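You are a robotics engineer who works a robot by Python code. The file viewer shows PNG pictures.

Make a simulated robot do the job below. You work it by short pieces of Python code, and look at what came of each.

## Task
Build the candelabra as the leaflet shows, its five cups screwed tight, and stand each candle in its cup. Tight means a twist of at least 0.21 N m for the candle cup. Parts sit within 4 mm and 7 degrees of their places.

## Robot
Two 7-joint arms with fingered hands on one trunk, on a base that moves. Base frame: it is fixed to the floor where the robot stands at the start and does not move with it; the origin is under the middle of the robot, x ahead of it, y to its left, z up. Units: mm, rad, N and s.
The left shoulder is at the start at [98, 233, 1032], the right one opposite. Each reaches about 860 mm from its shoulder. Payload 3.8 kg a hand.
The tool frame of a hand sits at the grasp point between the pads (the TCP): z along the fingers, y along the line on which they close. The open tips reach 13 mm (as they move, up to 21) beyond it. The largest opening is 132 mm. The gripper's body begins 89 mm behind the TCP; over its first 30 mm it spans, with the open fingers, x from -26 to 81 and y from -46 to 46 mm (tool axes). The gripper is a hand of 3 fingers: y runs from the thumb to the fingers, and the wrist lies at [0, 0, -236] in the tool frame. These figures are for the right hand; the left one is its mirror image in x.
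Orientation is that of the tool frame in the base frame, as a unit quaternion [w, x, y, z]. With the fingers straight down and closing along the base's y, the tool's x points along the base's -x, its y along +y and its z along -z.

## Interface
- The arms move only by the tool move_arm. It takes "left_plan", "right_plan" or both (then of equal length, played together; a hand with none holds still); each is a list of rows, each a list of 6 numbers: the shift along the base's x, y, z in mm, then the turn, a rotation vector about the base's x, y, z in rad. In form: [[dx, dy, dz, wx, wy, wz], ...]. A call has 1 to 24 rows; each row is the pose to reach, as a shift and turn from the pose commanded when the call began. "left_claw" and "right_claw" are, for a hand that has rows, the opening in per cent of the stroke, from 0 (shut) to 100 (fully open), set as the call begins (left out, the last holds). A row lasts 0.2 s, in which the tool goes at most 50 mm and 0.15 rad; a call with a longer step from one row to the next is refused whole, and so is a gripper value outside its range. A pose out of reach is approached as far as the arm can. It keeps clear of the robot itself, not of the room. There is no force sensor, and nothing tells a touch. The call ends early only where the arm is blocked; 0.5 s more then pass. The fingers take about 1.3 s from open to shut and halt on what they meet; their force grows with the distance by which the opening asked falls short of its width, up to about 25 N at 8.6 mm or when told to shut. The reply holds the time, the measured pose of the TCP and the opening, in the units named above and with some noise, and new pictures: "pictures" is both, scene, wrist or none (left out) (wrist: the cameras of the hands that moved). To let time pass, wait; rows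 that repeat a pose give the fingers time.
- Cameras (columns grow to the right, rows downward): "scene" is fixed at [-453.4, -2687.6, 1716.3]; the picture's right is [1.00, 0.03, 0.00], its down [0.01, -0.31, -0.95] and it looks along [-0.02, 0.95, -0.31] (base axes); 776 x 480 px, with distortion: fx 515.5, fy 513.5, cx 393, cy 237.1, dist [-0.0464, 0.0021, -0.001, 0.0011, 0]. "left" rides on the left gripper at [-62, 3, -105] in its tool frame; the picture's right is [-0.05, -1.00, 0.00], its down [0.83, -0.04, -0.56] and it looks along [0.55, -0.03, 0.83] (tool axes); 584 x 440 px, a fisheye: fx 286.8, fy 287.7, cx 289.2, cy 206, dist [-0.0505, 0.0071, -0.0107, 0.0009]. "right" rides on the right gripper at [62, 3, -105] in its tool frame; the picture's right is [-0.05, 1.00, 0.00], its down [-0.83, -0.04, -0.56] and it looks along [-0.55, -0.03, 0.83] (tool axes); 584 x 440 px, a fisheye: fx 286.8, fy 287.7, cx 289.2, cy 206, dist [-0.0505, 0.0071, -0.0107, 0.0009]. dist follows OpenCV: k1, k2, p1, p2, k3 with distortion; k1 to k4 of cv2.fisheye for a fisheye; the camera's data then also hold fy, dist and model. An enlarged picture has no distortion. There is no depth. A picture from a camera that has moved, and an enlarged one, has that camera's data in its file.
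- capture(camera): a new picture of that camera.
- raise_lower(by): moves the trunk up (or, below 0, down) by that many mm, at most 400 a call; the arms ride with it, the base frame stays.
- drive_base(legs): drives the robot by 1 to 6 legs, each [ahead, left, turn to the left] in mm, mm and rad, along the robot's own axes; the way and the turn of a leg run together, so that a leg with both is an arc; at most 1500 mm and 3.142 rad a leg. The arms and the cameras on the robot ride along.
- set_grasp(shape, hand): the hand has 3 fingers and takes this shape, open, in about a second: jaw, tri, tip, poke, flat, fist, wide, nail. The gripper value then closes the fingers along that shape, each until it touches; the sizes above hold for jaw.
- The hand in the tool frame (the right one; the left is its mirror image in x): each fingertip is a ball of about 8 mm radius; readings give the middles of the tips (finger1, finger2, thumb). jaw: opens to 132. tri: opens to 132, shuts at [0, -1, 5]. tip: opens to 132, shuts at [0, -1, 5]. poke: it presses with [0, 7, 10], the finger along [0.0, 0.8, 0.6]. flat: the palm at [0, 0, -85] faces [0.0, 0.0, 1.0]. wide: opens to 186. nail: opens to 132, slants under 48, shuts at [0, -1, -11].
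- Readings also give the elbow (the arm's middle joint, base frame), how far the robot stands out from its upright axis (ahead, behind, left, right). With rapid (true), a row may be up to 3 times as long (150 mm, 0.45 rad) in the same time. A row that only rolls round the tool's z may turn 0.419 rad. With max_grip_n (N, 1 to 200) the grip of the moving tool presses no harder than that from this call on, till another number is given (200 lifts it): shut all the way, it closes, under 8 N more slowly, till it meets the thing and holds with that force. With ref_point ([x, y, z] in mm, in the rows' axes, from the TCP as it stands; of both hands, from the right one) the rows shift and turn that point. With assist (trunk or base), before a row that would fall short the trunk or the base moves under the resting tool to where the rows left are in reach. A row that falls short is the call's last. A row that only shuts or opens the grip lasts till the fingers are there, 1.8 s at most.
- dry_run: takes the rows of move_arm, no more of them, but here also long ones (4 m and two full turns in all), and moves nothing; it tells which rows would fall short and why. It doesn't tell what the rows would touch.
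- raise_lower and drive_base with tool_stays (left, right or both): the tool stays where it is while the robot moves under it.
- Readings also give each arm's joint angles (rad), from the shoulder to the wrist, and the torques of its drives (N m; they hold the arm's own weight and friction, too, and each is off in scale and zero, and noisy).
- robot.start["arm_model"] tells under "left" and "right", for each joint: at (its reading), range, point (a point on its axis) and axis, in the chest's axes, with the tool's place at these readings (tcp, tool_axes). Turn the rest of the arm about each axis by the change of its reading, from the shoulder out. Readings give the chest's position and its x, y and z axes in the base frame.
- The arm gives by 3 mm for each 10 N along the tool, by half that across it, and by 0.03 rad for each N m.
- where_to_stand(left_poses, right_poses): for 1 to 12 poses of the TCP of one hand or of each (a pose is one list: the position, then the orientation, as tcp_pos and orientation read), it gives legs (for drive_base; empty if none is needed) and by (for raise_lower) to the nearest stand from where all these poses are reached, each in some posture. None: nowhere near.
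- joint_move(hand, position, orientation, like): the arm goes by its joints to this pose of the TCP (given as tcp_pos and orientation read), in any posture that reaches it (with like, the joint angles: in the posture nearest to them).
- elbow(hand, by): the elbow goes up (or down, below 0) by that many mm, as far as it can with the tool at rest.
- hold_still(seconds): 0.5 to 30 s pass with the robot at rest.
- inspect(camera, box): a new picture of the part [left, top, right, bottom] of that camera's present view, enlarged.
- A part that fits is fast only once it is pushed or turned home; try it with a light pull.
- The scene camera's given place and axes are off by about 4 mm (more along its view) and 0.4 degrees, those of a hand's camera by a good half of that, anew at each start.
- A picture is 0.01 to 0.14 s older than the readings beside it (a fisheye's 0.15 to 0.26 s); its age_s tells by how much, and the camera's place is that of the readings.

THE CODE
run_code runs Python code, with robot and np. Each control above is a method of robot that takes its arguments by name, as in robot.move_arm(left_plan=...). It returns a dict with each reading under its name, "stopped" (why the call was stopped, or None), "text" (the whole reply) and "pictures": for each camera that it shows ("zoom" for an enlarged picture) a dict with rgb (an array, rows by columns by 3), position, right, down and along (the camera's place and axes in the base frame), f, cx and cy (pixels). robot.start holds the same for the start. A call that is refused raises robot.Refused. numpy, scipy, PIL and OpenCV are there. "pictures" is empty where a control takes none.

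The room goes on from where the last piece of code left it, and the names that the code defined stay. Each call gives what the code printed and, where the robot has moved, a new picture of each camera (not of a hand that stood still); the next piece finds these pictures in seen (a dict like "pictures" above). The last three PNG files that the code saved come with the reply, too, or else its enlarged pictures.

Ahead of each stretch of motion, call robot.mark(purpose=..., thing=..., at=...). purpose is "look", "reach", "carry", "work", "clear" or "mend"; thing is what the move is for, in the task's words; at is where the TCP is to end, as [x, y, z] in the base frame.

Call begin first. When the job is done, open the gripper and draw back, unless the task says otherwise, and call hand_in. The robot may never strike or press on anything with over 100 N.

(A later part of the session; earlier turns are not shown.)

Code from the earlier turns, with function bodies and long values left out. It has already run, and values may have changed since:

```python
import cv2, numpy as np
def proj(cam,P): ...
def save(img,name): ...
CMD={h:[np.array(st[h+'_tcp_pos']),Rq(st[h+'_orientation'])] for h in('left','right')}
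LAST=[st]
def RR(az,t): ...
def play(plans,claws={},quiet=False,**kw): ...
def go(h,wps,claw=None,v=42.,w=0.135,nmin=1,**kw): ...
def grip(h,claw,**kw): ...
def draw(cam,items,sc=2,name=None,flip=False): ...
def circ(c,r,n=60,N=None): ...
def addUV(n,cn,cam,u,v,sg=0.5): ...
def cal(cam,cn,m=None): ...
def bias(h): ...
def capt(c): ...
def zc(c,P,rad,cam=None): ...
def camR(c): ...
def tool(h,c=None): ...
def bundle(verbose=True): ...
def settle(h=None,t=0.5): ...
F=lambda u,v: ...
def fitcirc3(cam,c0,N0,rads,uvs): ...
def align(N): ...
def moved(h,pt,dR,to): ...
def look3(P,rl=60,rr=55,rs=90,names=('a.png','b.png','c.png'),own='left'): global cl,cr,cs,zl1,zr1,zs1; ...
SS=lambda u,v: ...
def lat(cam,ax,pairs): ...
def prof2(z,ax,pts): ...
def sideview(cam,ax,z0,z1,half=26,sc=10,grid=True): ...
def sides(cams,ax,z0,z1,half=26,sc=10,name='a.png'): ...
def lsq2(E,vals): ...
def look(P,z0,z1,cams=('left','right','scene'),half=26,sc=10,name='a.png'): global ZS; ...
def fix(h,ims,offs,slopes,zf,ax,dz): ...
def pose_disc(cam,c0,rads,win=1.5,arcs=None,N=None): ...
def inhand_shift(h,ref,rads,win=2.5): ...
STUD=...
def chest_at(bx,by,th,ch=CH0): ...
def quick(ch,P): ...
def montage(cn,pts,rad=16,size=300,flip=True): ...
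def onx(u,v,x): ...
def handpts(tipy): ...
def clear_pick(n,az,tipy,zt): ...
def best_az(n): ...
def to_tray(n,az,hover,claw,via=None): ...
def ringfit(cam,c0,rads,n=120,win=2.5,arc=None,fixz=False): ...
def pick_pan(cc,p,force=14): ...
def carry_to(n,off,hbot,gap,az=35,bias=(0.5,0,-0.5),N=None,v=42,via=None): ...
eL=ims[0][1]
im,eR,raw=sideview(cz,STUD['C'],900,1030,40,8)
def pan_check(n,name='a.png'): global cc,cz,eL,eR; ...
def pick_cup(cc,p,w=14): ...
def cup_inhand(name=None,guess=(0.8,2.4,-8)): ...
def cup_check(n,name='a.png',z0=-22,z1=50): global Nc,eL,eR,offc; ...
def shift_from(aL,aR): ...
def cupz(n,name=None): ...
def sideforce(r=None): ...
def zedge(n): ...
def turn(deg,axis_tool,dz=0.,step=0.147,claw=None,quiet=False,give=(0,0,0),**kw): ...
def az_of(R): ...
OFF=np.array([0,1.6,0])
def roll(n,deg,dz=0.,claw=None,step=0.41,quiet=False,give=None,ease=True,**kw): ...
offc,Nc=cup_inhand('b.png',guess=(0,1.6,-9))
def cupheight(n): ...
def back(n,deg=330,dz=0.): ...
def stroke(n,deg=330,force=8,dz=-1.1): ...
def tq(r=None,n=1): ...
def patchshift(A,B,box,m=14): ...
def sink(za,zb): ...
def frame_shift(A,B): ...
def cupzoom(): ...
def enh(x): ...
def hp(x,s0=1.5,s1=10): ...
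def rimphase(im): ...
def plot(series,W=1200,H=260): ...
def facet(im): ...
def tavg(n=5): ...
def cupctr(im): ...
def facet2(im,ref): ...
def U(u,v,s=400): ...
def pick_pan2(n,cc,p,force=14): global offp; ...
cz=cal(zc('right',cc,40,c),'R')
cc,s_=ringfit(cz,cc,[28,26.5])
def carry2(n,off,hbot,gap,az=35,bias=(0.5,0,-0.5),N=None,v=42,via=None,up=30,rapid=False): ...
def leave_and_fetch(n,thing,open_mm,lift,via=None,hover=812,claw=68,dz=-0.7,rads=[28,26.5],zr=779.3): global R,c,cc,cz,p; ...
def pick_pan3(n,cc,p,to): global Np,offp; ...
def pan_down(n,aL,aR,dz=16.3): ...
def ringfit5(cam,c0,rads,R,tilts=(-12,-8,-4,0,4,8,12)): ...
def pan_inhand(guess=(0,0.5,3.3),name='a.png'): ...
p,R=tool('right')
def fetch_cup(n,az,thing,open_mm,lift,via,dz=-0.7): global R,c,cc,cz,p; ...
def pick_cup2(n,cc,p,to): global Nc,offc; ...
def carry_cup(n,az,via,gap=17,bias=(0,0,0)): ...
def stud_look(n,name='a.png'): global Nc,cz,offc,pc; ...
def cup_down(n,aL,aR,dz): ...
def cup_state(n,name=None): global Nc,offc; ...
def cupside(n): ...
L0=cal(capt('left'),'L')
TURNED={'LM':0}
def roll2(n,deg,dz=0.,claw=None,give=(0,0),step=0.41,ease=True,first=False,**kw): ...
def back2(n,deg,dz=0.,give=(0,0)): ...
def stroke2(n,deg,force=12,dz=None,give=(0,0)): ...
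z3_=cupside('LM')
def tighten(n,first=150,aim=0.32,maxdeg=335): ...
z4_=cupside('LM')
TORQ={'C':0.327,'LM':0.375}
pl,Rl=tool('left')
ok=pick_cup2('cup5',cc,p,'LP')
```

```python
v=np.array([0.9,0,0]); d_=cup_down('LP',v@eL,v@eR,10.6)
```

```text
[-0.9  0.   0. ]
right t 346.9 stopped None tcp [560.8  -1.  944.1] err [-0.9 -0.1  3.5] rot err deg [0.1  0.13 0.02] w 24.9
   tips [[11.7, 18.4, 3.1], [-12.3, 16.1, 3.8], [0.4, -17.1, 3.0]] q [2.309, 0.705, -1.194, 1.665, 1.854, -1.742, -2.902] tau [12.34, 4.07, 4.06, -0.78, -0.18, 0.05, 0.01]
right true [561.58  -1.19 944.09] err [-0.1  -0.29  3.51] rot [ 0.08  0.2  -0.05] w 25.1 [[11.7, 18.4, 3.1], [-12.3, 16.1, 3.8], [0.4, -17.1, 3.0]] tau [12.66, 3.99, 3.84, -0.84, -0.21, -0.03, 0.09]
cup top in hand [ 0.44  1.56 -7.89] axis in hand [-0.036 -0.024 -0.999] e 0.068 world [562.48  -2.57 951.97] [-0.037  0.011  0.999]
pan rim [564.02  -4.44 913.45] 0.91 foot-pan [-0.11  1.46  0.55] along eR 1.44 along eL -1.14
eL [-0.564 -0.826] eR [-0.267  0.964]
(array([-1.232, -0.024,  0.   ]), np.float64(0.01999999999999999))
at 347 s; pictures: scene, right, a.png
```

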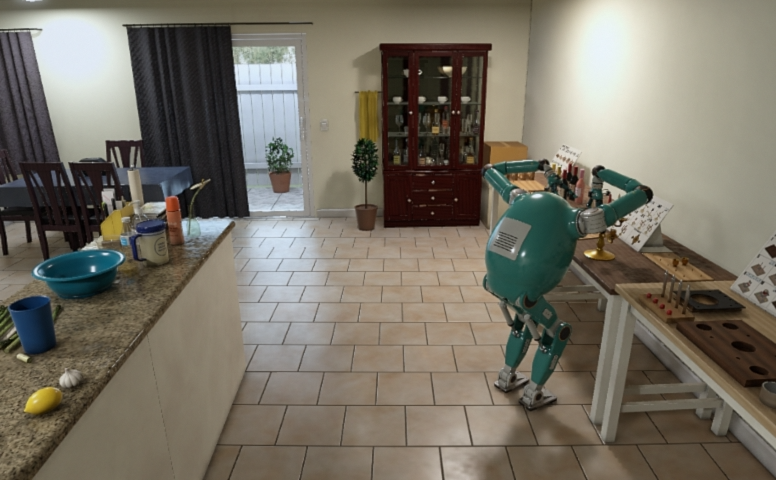

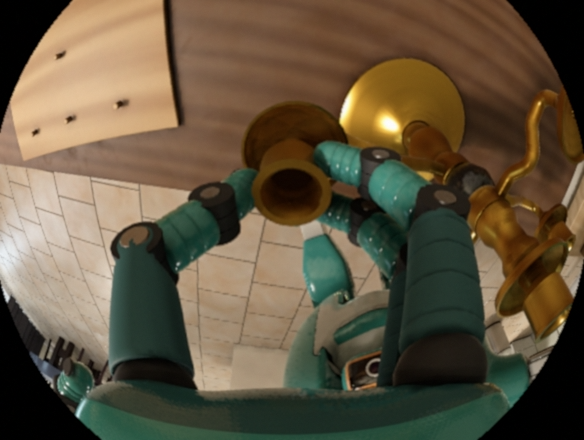

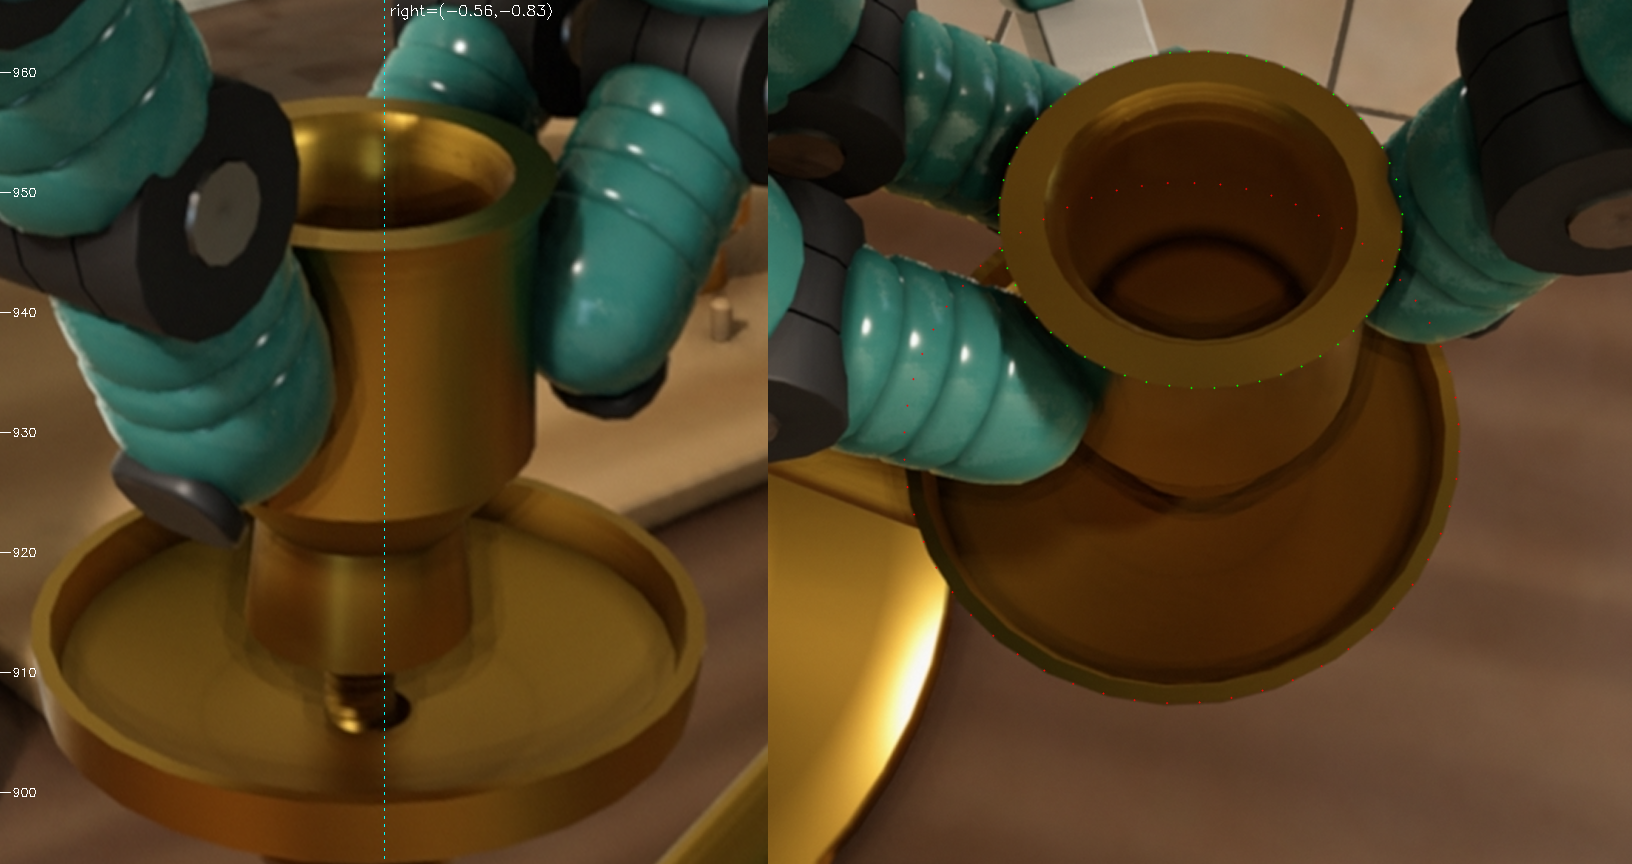

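```python
S=STUD['LP']
cl=capt('left'); zl=cal(zc('left',S+[0,0,-6],16,cl),'L')
zl['rgb']=np.mean([zl['rgb']]+[zc('left',S+[0,0,-6],16,cl)['rgb'] for _ in range(3)],0).astype(np.uint8)
a,e,raw=sideview(zl,S,S[2]-18,S[2]+8,15,30)
a=np.clip(a.astype(float)*1.8,0,255).astype(np.uint8)
print(zl['position'],np.degrees(np.arctan2(zl['position'][2]-S[2]+10,np.linalg.norm((zl['position']-S)[:2]))))
c=capt('right'); p,R=tool('right',c); foot=p+R@(offc-38*Nc)
z2=cal(zc('right',foot,22,c),'R'); z2['rgb']=np.clip(np.mean([zc('right',foot,22,c)['rgb'] for _ in range(4)],0)*2.2,0,255).astype(np.uint8)
b=draw(z2,[(circ(foot,9.5,40,R@Nc),(0,255,0)),(circ(foot+16*R@Nc,14.3,40,R@Nc),(0,255,255))],sc=2,flip=True)
save(np.hstack([a,cv2.resize(b,(a.shape[0],a.shape[0]),interpolation=cv2.INTER_AREA)]),'a.png')
```

```text
[ 349.692  143.195 1047.23 ] 28.627993050379466
at 347 s; pictures: a.png
```

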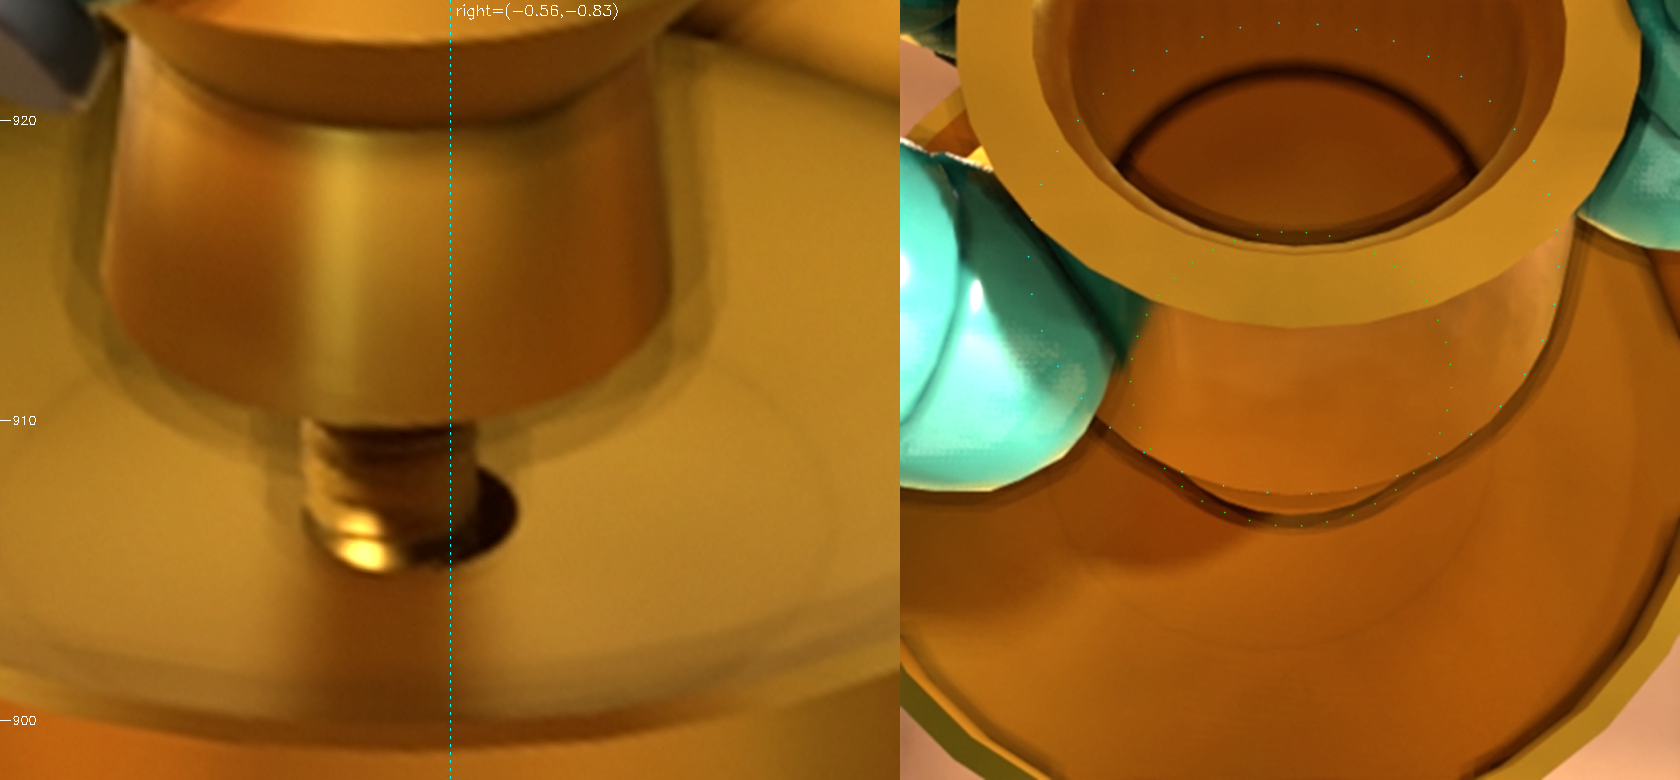

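```python
robot.mark(purpose='mend',thing='candle cup',at=[float(x) for x in CMD['right'][0]])
p0,Rg=CMD['right']; a0=az_of(Rg)%360; ax0=p0+Rg@OFF
dv=np.array([0.826,-0.564,0])
pl=[]
for k,(dd,dz,da) in enumerate([(0.3,2.0,0),(0.8,2.4,3),(1.2,2.4,6)]):
    Rk=RR(a0-da,0); pl.append((ax0+dv*dd+[0,0,dz]-Rk@OFF,Rk))
r=play({'right':pl})
settle('right'); d_=cup_check('LP'); print(sideforce())
```

```text
right t 348.3 stopped None tcp [564.4  -0.7 941.6] err [ 1.6  0.8 -1.4] rot err deg [ 0.09  0.24 -0.09] w 24.5
   tips [[11.8, 19.9, 4.3], [-12.1, 16.6, 3.8], [0.4, -17.1, 3.0]] q [2.306, 0.712, -1.201, 1.67, 1.852, -1.735, -2.801] tau [15.9, 5.12, 6.65, -1.35, -0.01, 0.1, 0.09]
right true [563.7   -1.74 941.24] err [ 0.87 -0.2  -1.74] rot [ 0.15  0.15 -0.02] w 23.6 [[11.5, 18.7, 5.9], [-12.1, 16.1, 4.3], [0.3, -19.0, 3.2]] tau [16.5, 5.04, 6.83, -1.66, -0.01, 0.05, 0.06]
cup top in hand [ 0.4   1.21 -6.21] axis in hand [-0.033 -0.019 -0.999] e 0.192 world [564.34  -2.87 947.44] [-0.033  0.009  0.999]
pan rim [563.74  -3.96 914.21] 0.91 foot-pan [ 1.86  0.73 -4.75] along eR 0.45 along eL -1.65
eL [-0.566 -0.824] eR [-0.147  0.989]
(array([-0.357,  0.12 ,  0.   ]), np.float64(-0.010000000000000009))
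at 349 s; pictures: scene, right, a.png
```

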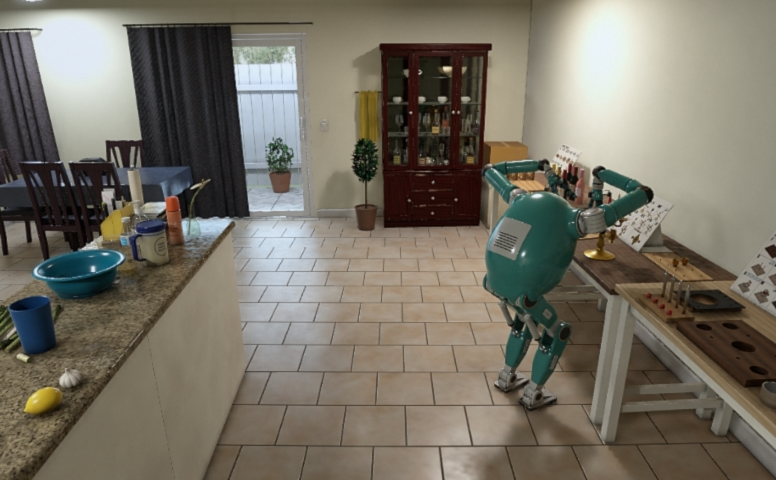

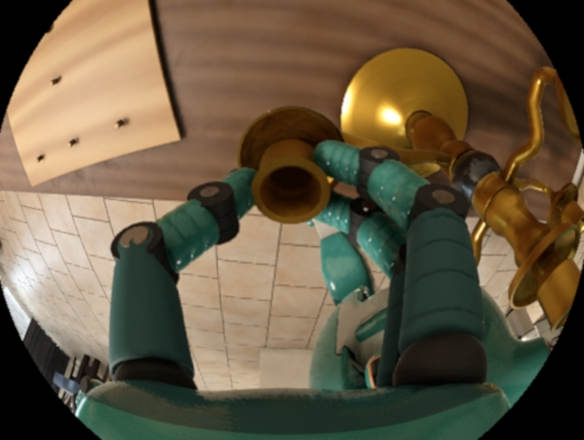

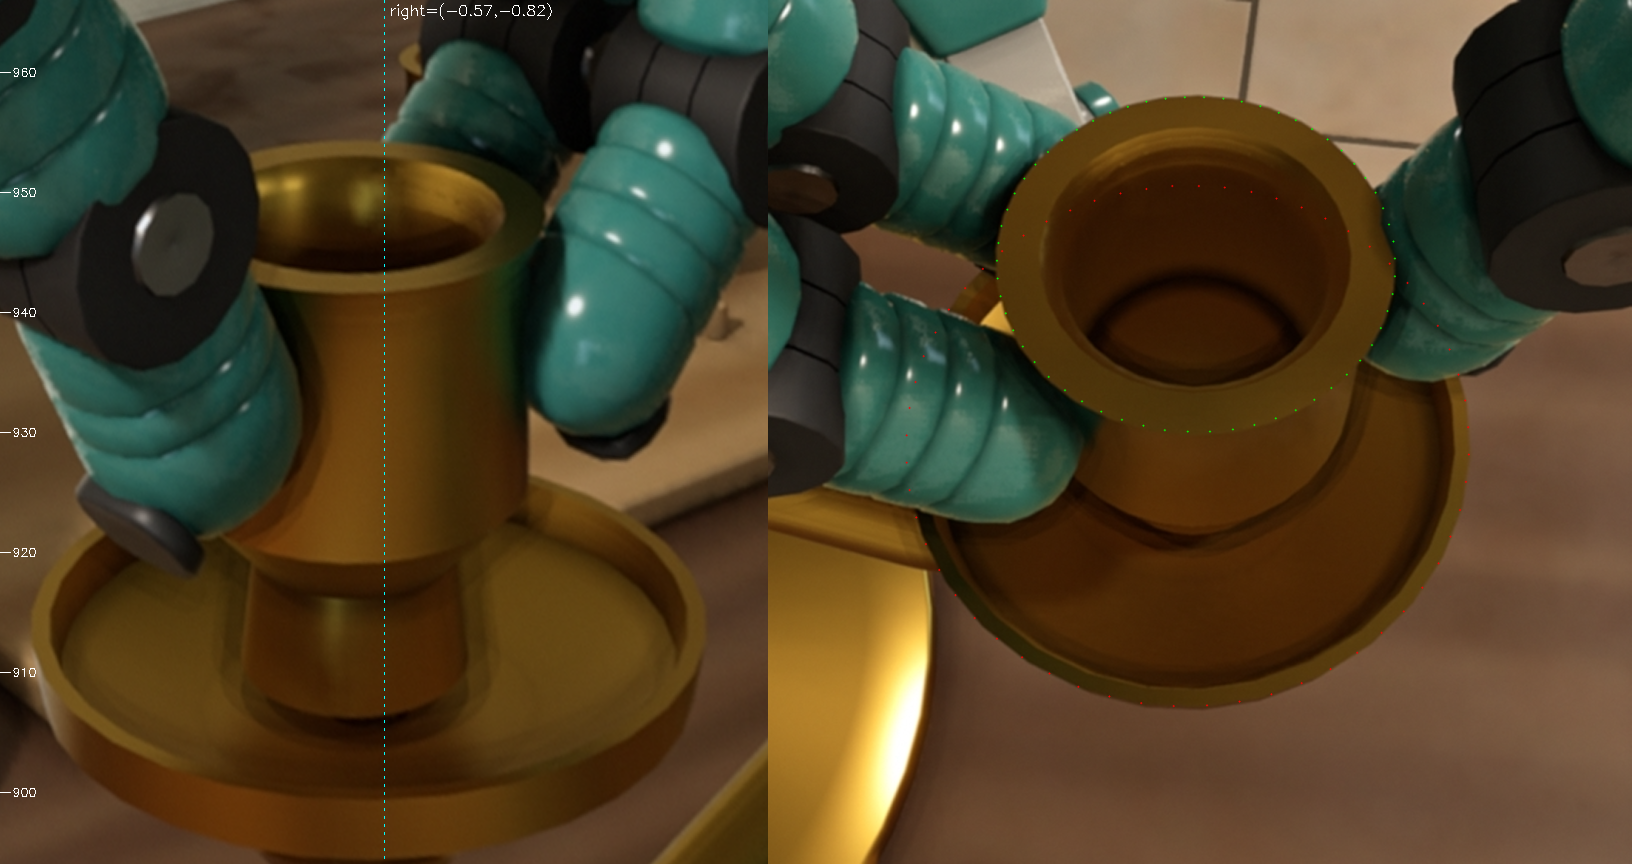

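```python
robot.mark(purpose='work',thing='candle cup',at=[float(x) for x in CMD['right'][0]])
p0,Rg=CMD['right']
r=play({'right':[(p0+[-0.3,0,-1.5],Rg),(p0+[-0.3,0,-3.2],Rg)]},{'right':0},max_grip_n=12)
settle(); cup_state('LP'); L0=cal(capt('left'),'L'); z0=cupside('LP'); TURNED['LP']=0
r=roll2('LP',332,dz=-1.3); TURNED['LP']+=332
settle(); cup_state('LP'); z1=cupside('LP'); save(np.hstack([z0,z1]),'a.png'); print(frame_shift(L0,cal(capt('left'),'L')))
```

```text
right t 349.7 stopped None tcp [562.6  -1.6 939.7] err [ 0.1 -0.1 -0.1] rot err deg [-0.02  0.23 -0.09] w 24.1
   tips [[11.5, 20.3, 5.3], [-11.4, 16.3, 5.5], [0.3, -19.0, 3.2]] q [2.304, 0.709, -1.201, 1.67, 1.85, -1.733, -2.8] tau [15.88, 3.32, 6.45, -1.53, 0.11, 0.75, 0.07]
cup top [565.   -3.5 947.6] over rim 31.98 xy [1.  0.4] in hand [ 0.8  2.2 -6.6] 1.36 0.90
t 353.6 az -141 q7 2.82 err [-0.   0.3  0. ] w 24.9 tq -0.06 F [-0.7 -1.7] tips [20.6, 16.7, -19.0] None
cup top [564.4  -3.7 946.6] over rim 31.34 xy [1.  0.6] in hand [ 0.4  1.9 -7.4] 1.37 0.89
{'LP': (-0.3, -0.9, 0.95), 'SN': (0.1, 0.1, 0.98), 'SF': (13.1, 1.5, 0.75)}
at 354 s; pictures: scene, right, a.png
```

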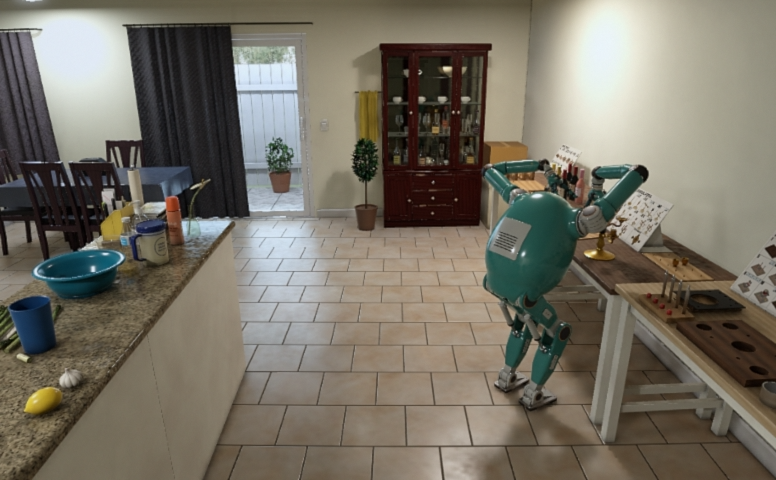

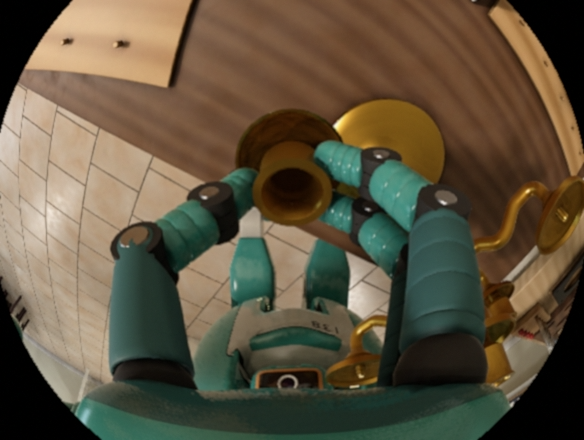

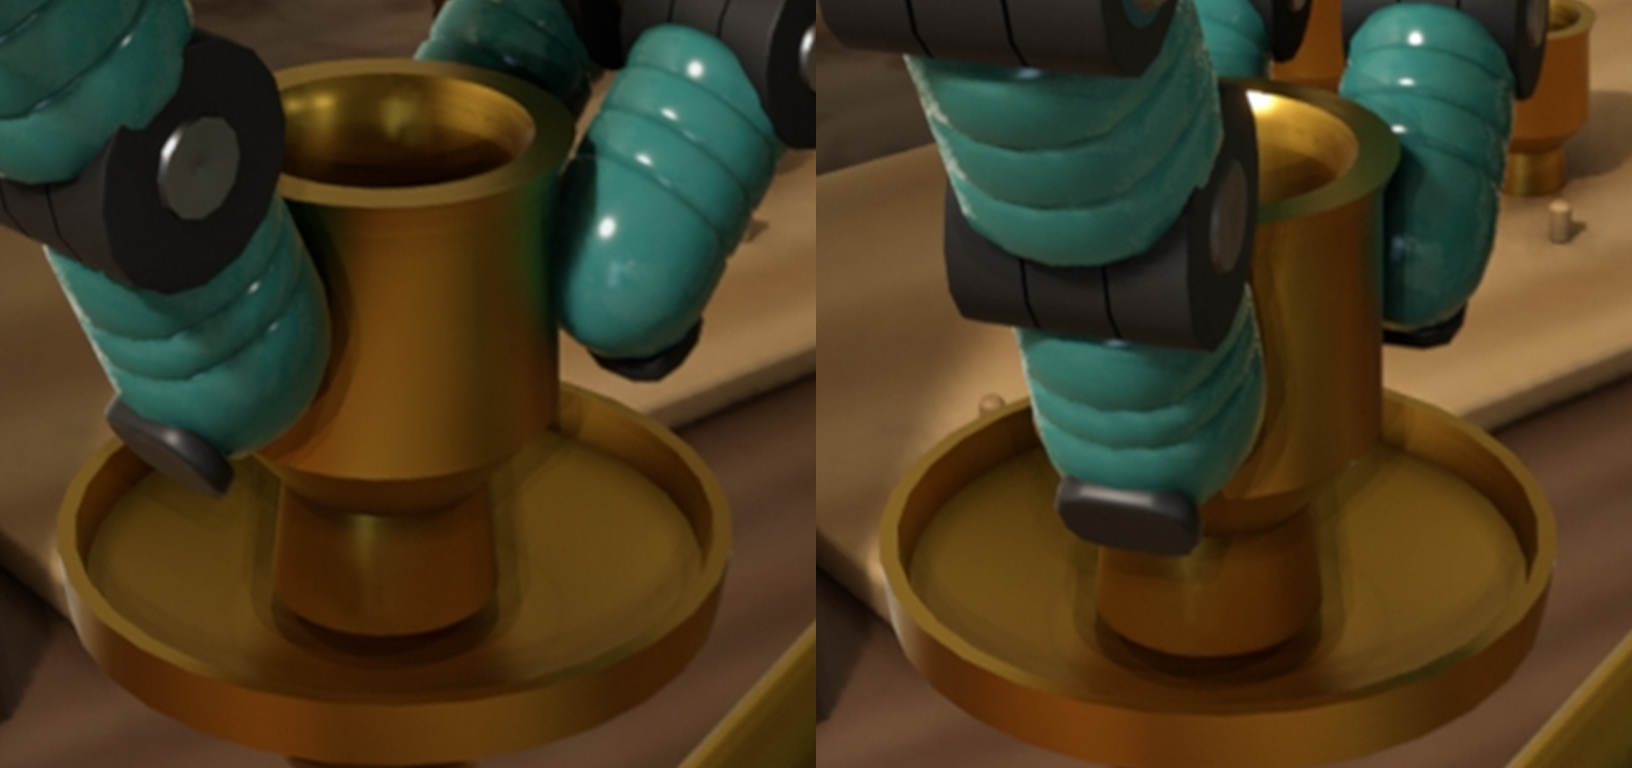

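```python
def frame_shift(A,B,names=None):
    out={}
    a=cv2.resize(A['rgb'],None,fx=3,fy=3,interpolation=cv2.INTER_CUBIC); b=cv2.resize(B['rgb'],None,fx=3,fy=3,interpolation=cv2.INTER_CUBIC)
    for n in ['LP','SN','SF']:
        u,v=proj(A,STUD[n][None]-[0,0,20])[0]; u,v=int(round(u)),int(round(v))
        s=patchshift(a,b,(3*u-30,3*v-24,3*u+30,3*v+24),m=40)
        if s[2]>0.9: out[n]=(round(float(s[0])/3,1),round(float(s[1])/3,1))
    return out
back2('LP',337,dz=-0.6); stroke2('LP',342); settle(); cup_state('LP'); print(frame_shift(L0,cal(capt('left'),'L')))
if abs(sideforce()[0]).max()<6:
    back2('LP',342,dz=0.3); stroke2('LP',342); settle(); cup_state('LP'); print(frame_shift(L0,cal(capt('left'),'L')),TURNED)
z2=cupside('LP'); save(np.hstack([z1,z2]),'a.png')
```

```text
t 358.6 az -164 q7 -2.87 err [ 0.6 -0.2  0.8] w 39.1 tq -0.05 F [-0.5  0.4] tips [28.3, 27.8, -28.3] None
t 363.3 az -146 q7 2.90 err [ 0.1  1.5 -0.3] w 22.3 tq 0.04 F [-2.  -2.4] tips [19.0, 18.6, -18.6] None
cup top [562.8  -3.6 945.9] over rim 29.88 xy [0.9 0.5] in hand [-0.6  1.8 -8.5] 1.43 0.85
{'LP': (-1.4, -0.7), 'SN': (-0.0, 0.1)}
t 368.4 az -164 q7 -2.87 err [ 1.5  2.2 -1.1] w 39.7 tq 0.04 F [-0.4 -0.4] tips [27.5, 27.7, -28.6] None
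t 373.9 az -146 q7 2.91 err [ 1.8  0.9 -0.5] w 21.6 tq -0.04 F [-0.1  0.6] tips [18.6, 19.1, -18.7] None
cup top [564.8  -4.5 944.1] over rim 28.95 xy [0.8 0.4] in hand [-1.5  1.6 -8.7] 1.46 0.85
{'LP': (-1.4, -0.2), 'SN': (-0.5, 0.2)} {'LM': 1168, 'LP': 1016}
at 374 s; pictures: scene, right, a.png
```

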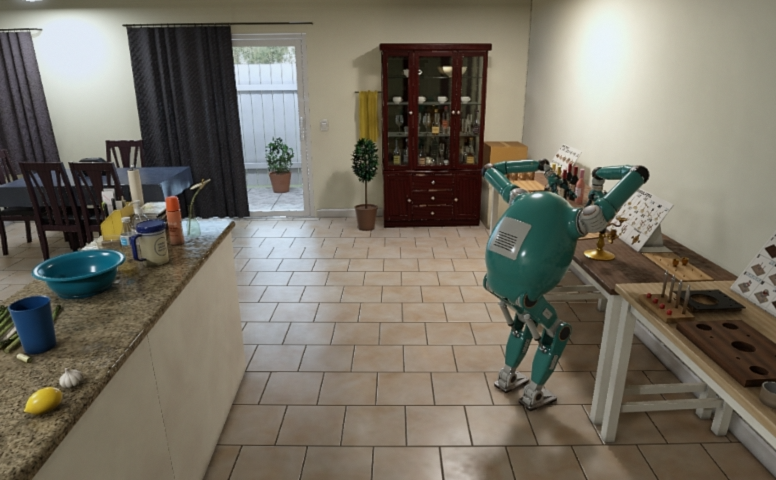

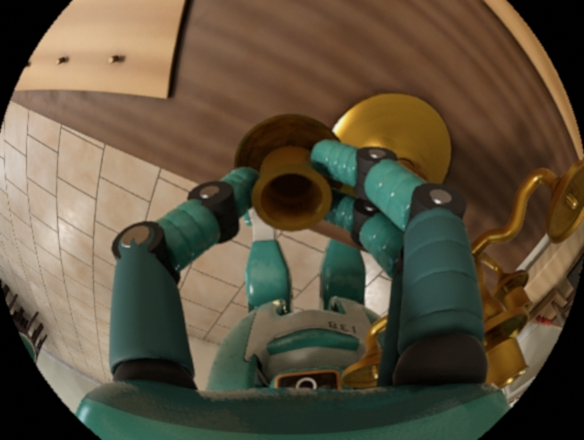

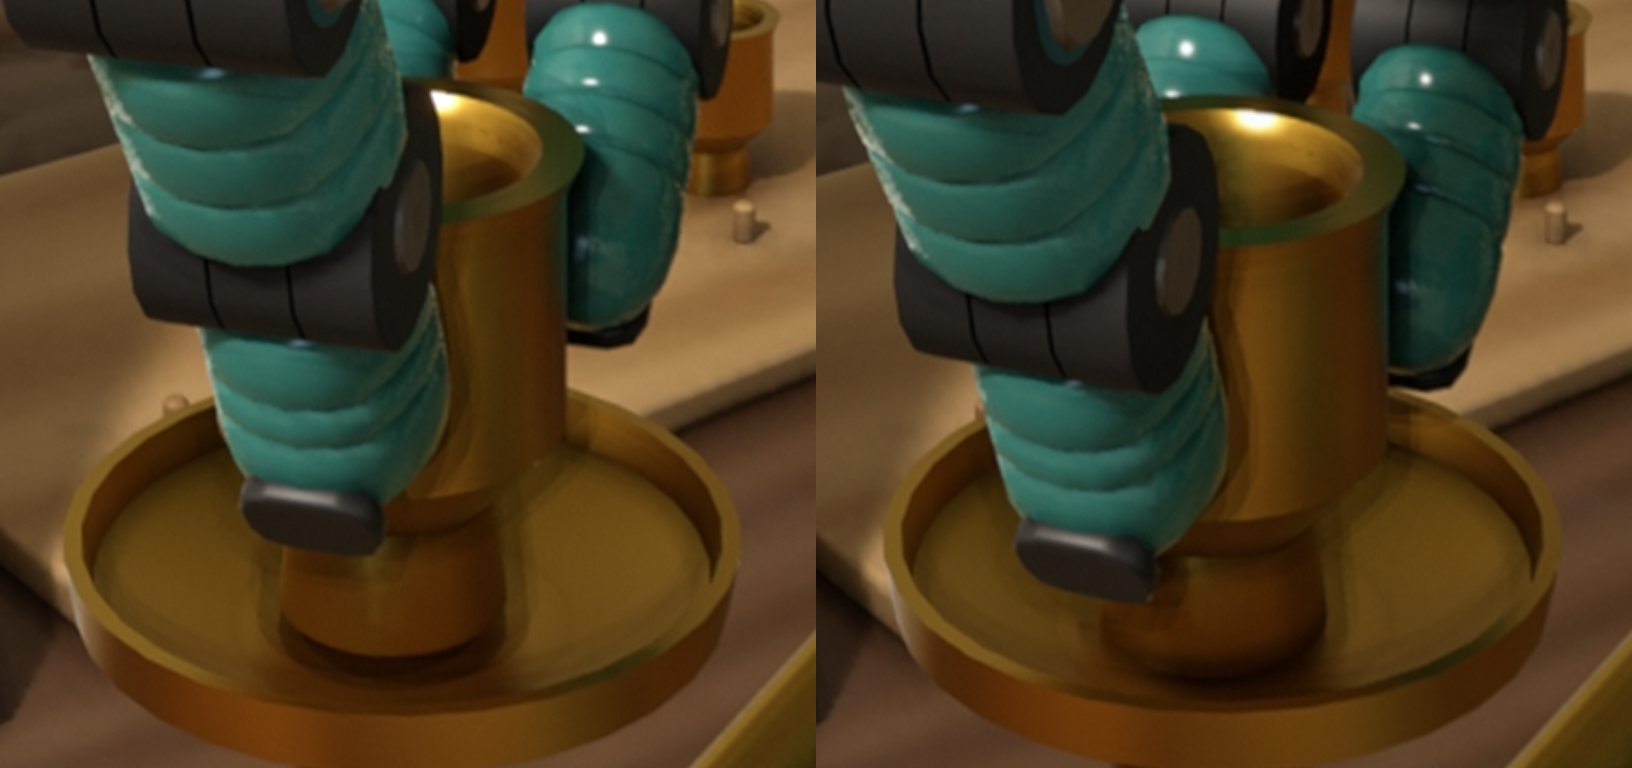

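```python
def tighten(n,first=130,aim=0.34,maxdeg=335):
    grip('right',0,max_grip_n=200,quiet=True); done=0; step=first
    while True:
        r=roll2(n,step,dz=-0.2*step/150); done+=step; TURNED[n]+=step
        T=[tq(r)]
        for i in range(3): r=robot.hold_still(seconds=0.5); LAST[0]=r; T.append(tq(r))
        m=np.mean(T); fs=frame_shift(L0,cal(capt('left'),'L')); print('   turned',TURNED[n],'torque %.3f'%m,np.round(T,2),fs)
        if m>aim-0.04 or done>=maxdeg or max([abs(v[0]) for v in fs.values()]+[0])>5: return m
        step=int(min(max((aim-m)/0.003,12),60,maxdeg-done))
back2('LP',342,dz=0.3,give=(-0.4,-0.3)); m=tighten('LP',135); TORQ['LP']=m; cup_state('LP'); z4_=cupside('LP'); save(np.hstack([z2,z4_]),'a.png')
```

```text
t 379.7 az -164 q7 -2.86 err [ 0.8 -0.7 -1.1] w 39.2 tq 0.04 F [-0.3 -0.2] tips [28.1, 27.7, -30.5] None
t 383.3 az 61 q7 -0.55 err [ 2.5  1.7 -2.5] w 21.1 tq 0.33 F [3.6 1.4] tips [17.4, 16.6, -17.6] None
   turned 1151 torque 0.295 [0.33 0.26 0.3  0.29] {'LP': (-1.7, -0.5), 'SN': (-0.8, 0.4)}
t 385.3 az 47 q7 -0.31 err [ 2.4  1.5 -2.6] w 21.1 tq 0.39 F [ 3.6 -0.5] tips [17.4, 16.6, -17.6] None
   turned 1165 torque 0.365 [0.39 0.36 0.35 0.36] {'LP': (-1.5, -0.7), 'SN': (-0.7, 0.3)}
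cup top [564.2  -4.7 944.6] over rim 29.47 xy [0.6 0.2] in hand [-0.6  1.3 -8.9] 1.82 0.89
at 387 s; pictures: scene, right, a.png
```

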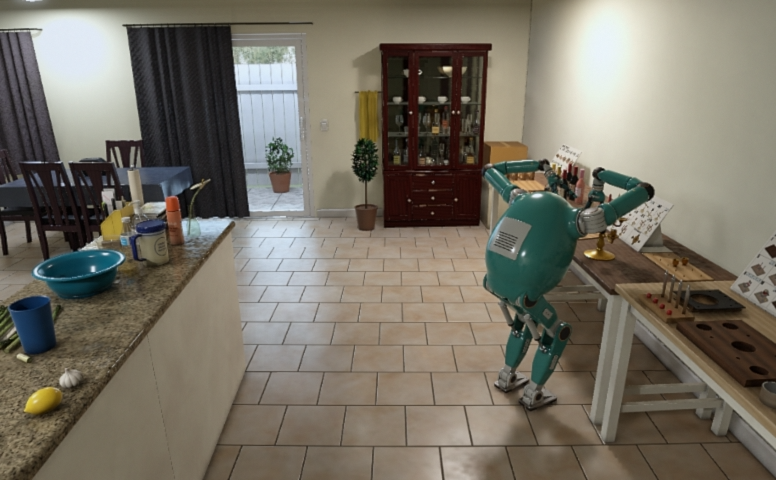

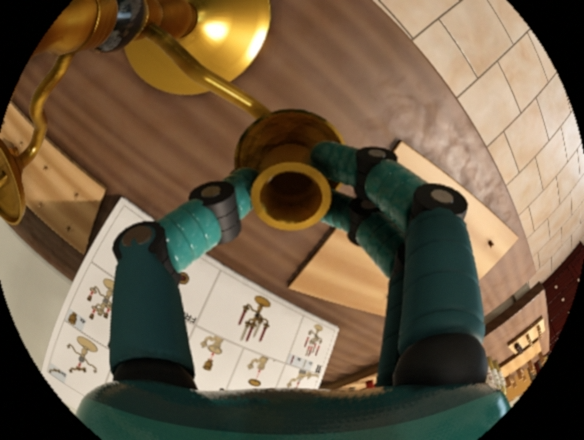

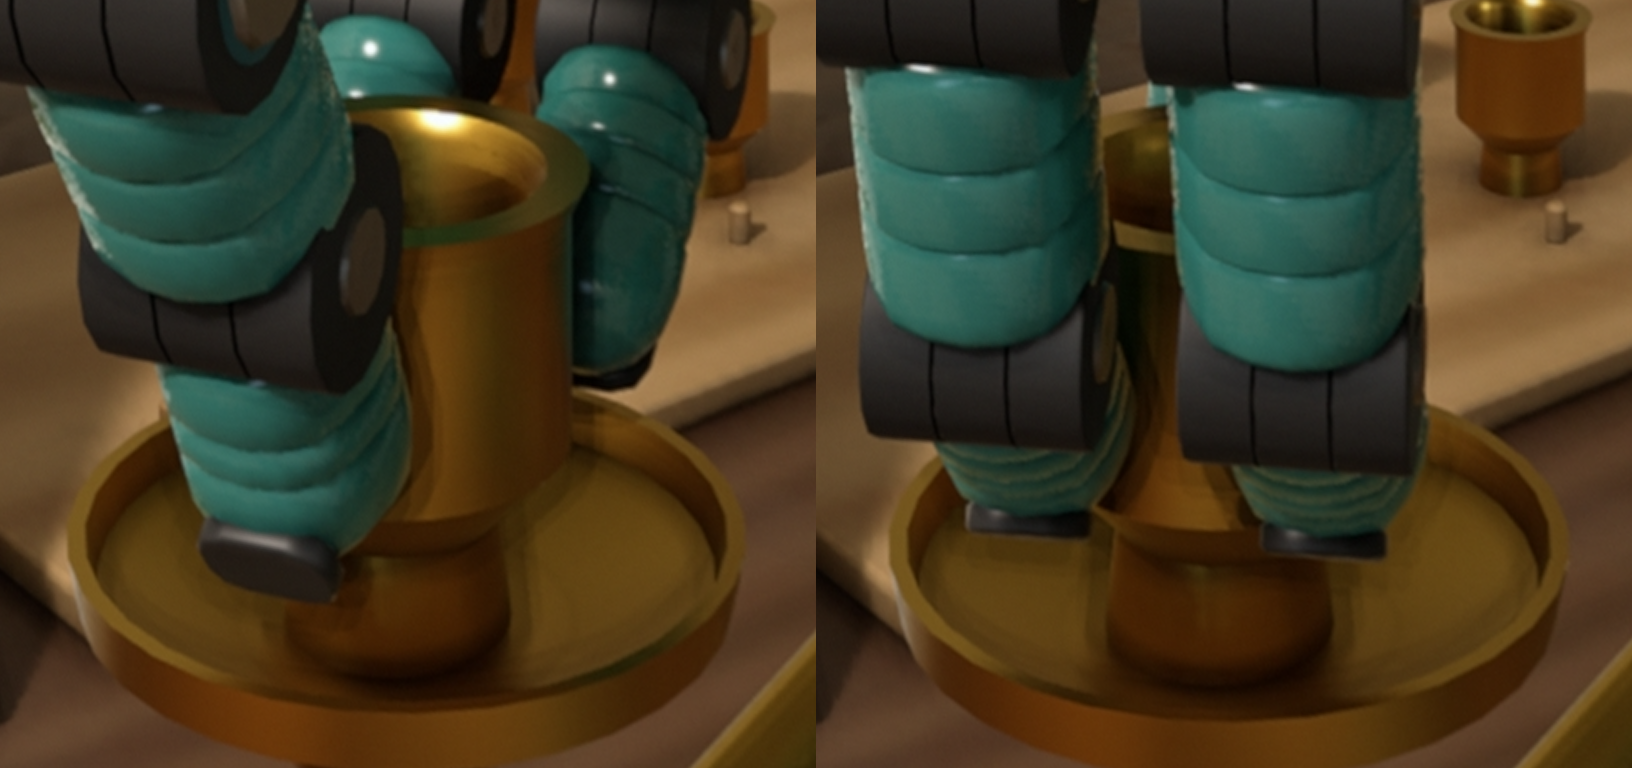

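```python
print([(az,round(clear_pick('cup2',az,31,797))) for az in range(30,141,10)])
fetch_cup('cup2',60,'candle cup',44,38,[(660,-15,1002),(745,-115,1005),(850,-265,940)],dz=0)
```

```text
[(30, 36), (40, 30), (50, 23), (60, 16), (70, 9), (80, 2), (90, -3), (100, -7), (110, -7), (120, -6), (130, -2), (140, 4)]
right t 391.9 stopped None tcp [ 886.6 -303.3  835.5] err [-0.3  2.  -0.5] rot err deg [0.3  0.17 0.  ] w 47.9
   tips [[12.0, 32.6, 4.7], [-11.9, 31.4, 4.6], [0.4, -33.2, 4.3]] q [1.925, 1.555, -1.368, 1.529, 1.759, -1.506, -1.609] tau [12.01, 5.99, 6.77, -1.03, 0.0, 0.15, 0.11]
right true [ 886.23 -303.93  836.74] err [-0.63  1.35  0.74] rot [ 0.14 -0.01 -0.11] w 47.9 [[12.0, 32.6, 4.7], [-11.9, 31.4, 4.6], [0.4, -33.2, 4.3]] tau [12.33, 6.15, 6.78, -1.14, 0.03, 0.04, 0.08]
[ 885.512 -304.073  805.312] 1.5363080983982478
at 392 s; pictures: scene, right, a.png
```

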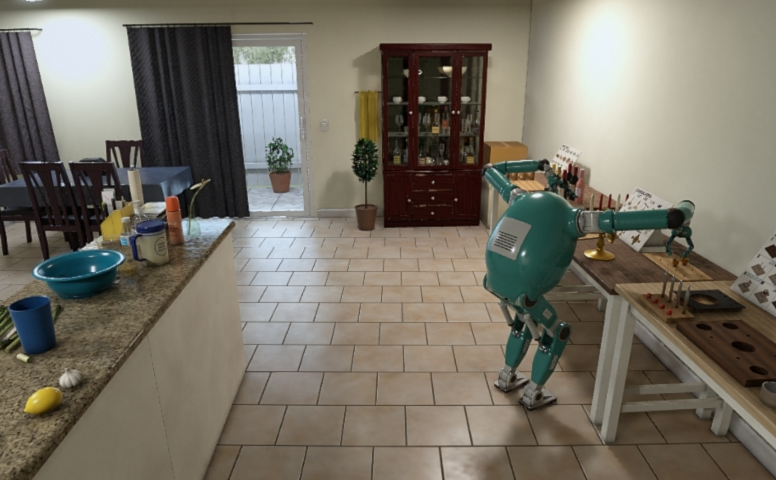

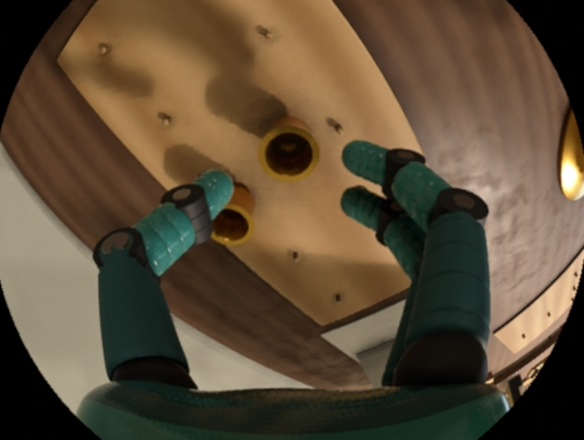

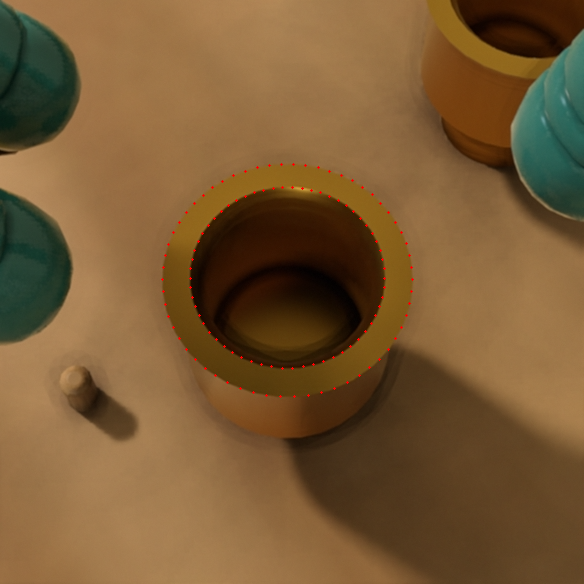

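```python
def stud_look(n,name='a.png'):
    """stud top and pan rim by the hand's own camera"""
    global offc,Nc,cz,pc
    offc,Nc=cup_inhand(guess=offc); S=STUD[n]
    c=capt('right'); p,R=tool('right',c)
    cz=cal(zc('right',S,38,c),'R'); pc,s_=ringfit(cz,S+[0,0,-1.6],[28,26.5],win=4)
    foot=p+R@(offc-37.4*Nc); print('pan',pc.round(2),'%.2f'%s_,'foot-pan',(foot-pc).round(2))
    z2=cal(zc('right',pc+[0,0,-2],12,c),'R'); z2['rgb']=np.clip(z2['rgb'].astype(float)*1.7,0,255).astype(np.uint8)
    a=draw(cz,[(circ(pc,28),(255,0,0)),(circ(foot,9.5,60,R@Nc),(0,255,0))],sc=1,flip=True)
    b=draw(z2,[(circ(pc+[0,0,1.6],2.0,16),(255,0,0)),(circ(pc+[0,0,-8.2],3.4,24),(0,255,255))],sc=1,flip=True)
    sc=z2['f']/((pc-z2['position'])@z2['along']); print('%.1f px/mm'%sc,'right',-z2['right'].round(2),'stud top if centred at px',583-proj(z2,(pc+[0,0,1.6])[None])[0]+[584,0])
    save(np.hstack([a,b]),name); return foot-pc,z2
ok=pick_cup2('cup2',cc,p,'SF')
if ok and Nc[2]<-0.998:
    r=carry_cup('SF',184,[(790,-240,965)],gap=38)
    settle('right'); d_,z2=stud_look('SF','b.png')
```

```text
right t 393.5 stopped None tcp [ 887.7 -304.8  796.4] err [-0.5  0.5 -0.8] rot err deg [0.3  0.17 0.  ] w 47.9
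   tips [[12.0, 32.6, 4.7], [-11.9, 31.4, 4.6], [0.4, -33.2, 4.3]] q [1.848, 1.539, -1.379, 1.529, 1.737, -1.421, -1.613] tau [12.12, 7.3, 6.48, -0.8, 0.03, 0.17, 0.06]
right t 394.7 stopped None tcp [ 887.8 -304.7  796.5] err [-0.4  0.6 -0.7] rot err deg [0.3  0.17 0.  ] w 23.6
   tips [[11.7, 18.1, 4.5], [-11.8, 17.0, 3.8], [0.4, -17.9, 3.1]] q [1.848, 1.541, -1.379, 1.529, 1.737, -1.421, -1.613] tau [11.98, 6.37, 6.72, -1.07, 0.03, 0.07, 0.1]
right t 395.8 stopped None tcp [ 888.4 -304.3  820.2] err [0.2 1.  1. ] rot err deg [0.45 0.13 0.  ] w 22.9
   tips [[11.9, 18.2, 4.7], [-12.2, 17.6, 3.7], [0.4, -17.9, 3.1]] q [1.88, 1.548, -1.356, 1.52, 1.747, -1.475, -1.616] tau [12.5, 5.88, 6.77, -1.29, 0.03, 0.03, 0.08]
cup top in hand [-0.47  2.38 -9.44] axis in hand [-0.02   0.019 -1.   ] e 0.139 world [ 888.01 -304.73  828.72] [-0.006  0.021  1.   ]
every row is in reach
right fingertips at the last pose, as now bent (base frame): [[672.0, -152.0, 1027.0], [648.0, -152.0, 1028.0], [658.0, -116.0, 1029.0]]
right t 400.1 stopped None tcp [ 658.  -134.2 1029.9] err [-0.5  0.  -2.4] rot err deg [-0.13  0.34  0.01] w 22.3
   tips [[11.9, 18.2, 4.7], [-11.9, 18.3, 5.1], [0.4, -17.9, 3.1]] q [2.372, 1.162, -1.147, 1.772, 2.03, -1.895, -2.939] tau [13.39, 3.14, 6.2, -2.45, 0.1, 0.15, 0.1]
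right true [ 661.15 -134.88 1030.11] err [ 2.68 -0.66 -2.23] rot [ 0.08  0.38 -0.09] w 22.2 [[11.9, 18.2, 4.7], [-11.9, 18.3, 5.1], [0.4, -17.9, 3.1]] tau [13.78, 3.01, 5.86, -2.28, -0.01, 0.04, 0.07]
cup top in hand [-0.73  2.14 -8.95] axis in hand [-0.02   0.023 -1.   ] e 0.178 world [ 660.62 -137.08 1039.06] [-0.011 -0.026  1.   ]
pan [ 657.26 -135.41  963.98] 1.00 foot-pan [ 3.79 -0.7  37.7 ]
12.3 px/mm right [-0.02  1.   -0.  ] stud top if centred at px [875.956 271.014]
at 401 s; pictures: scene, right, a.png, b.png
```

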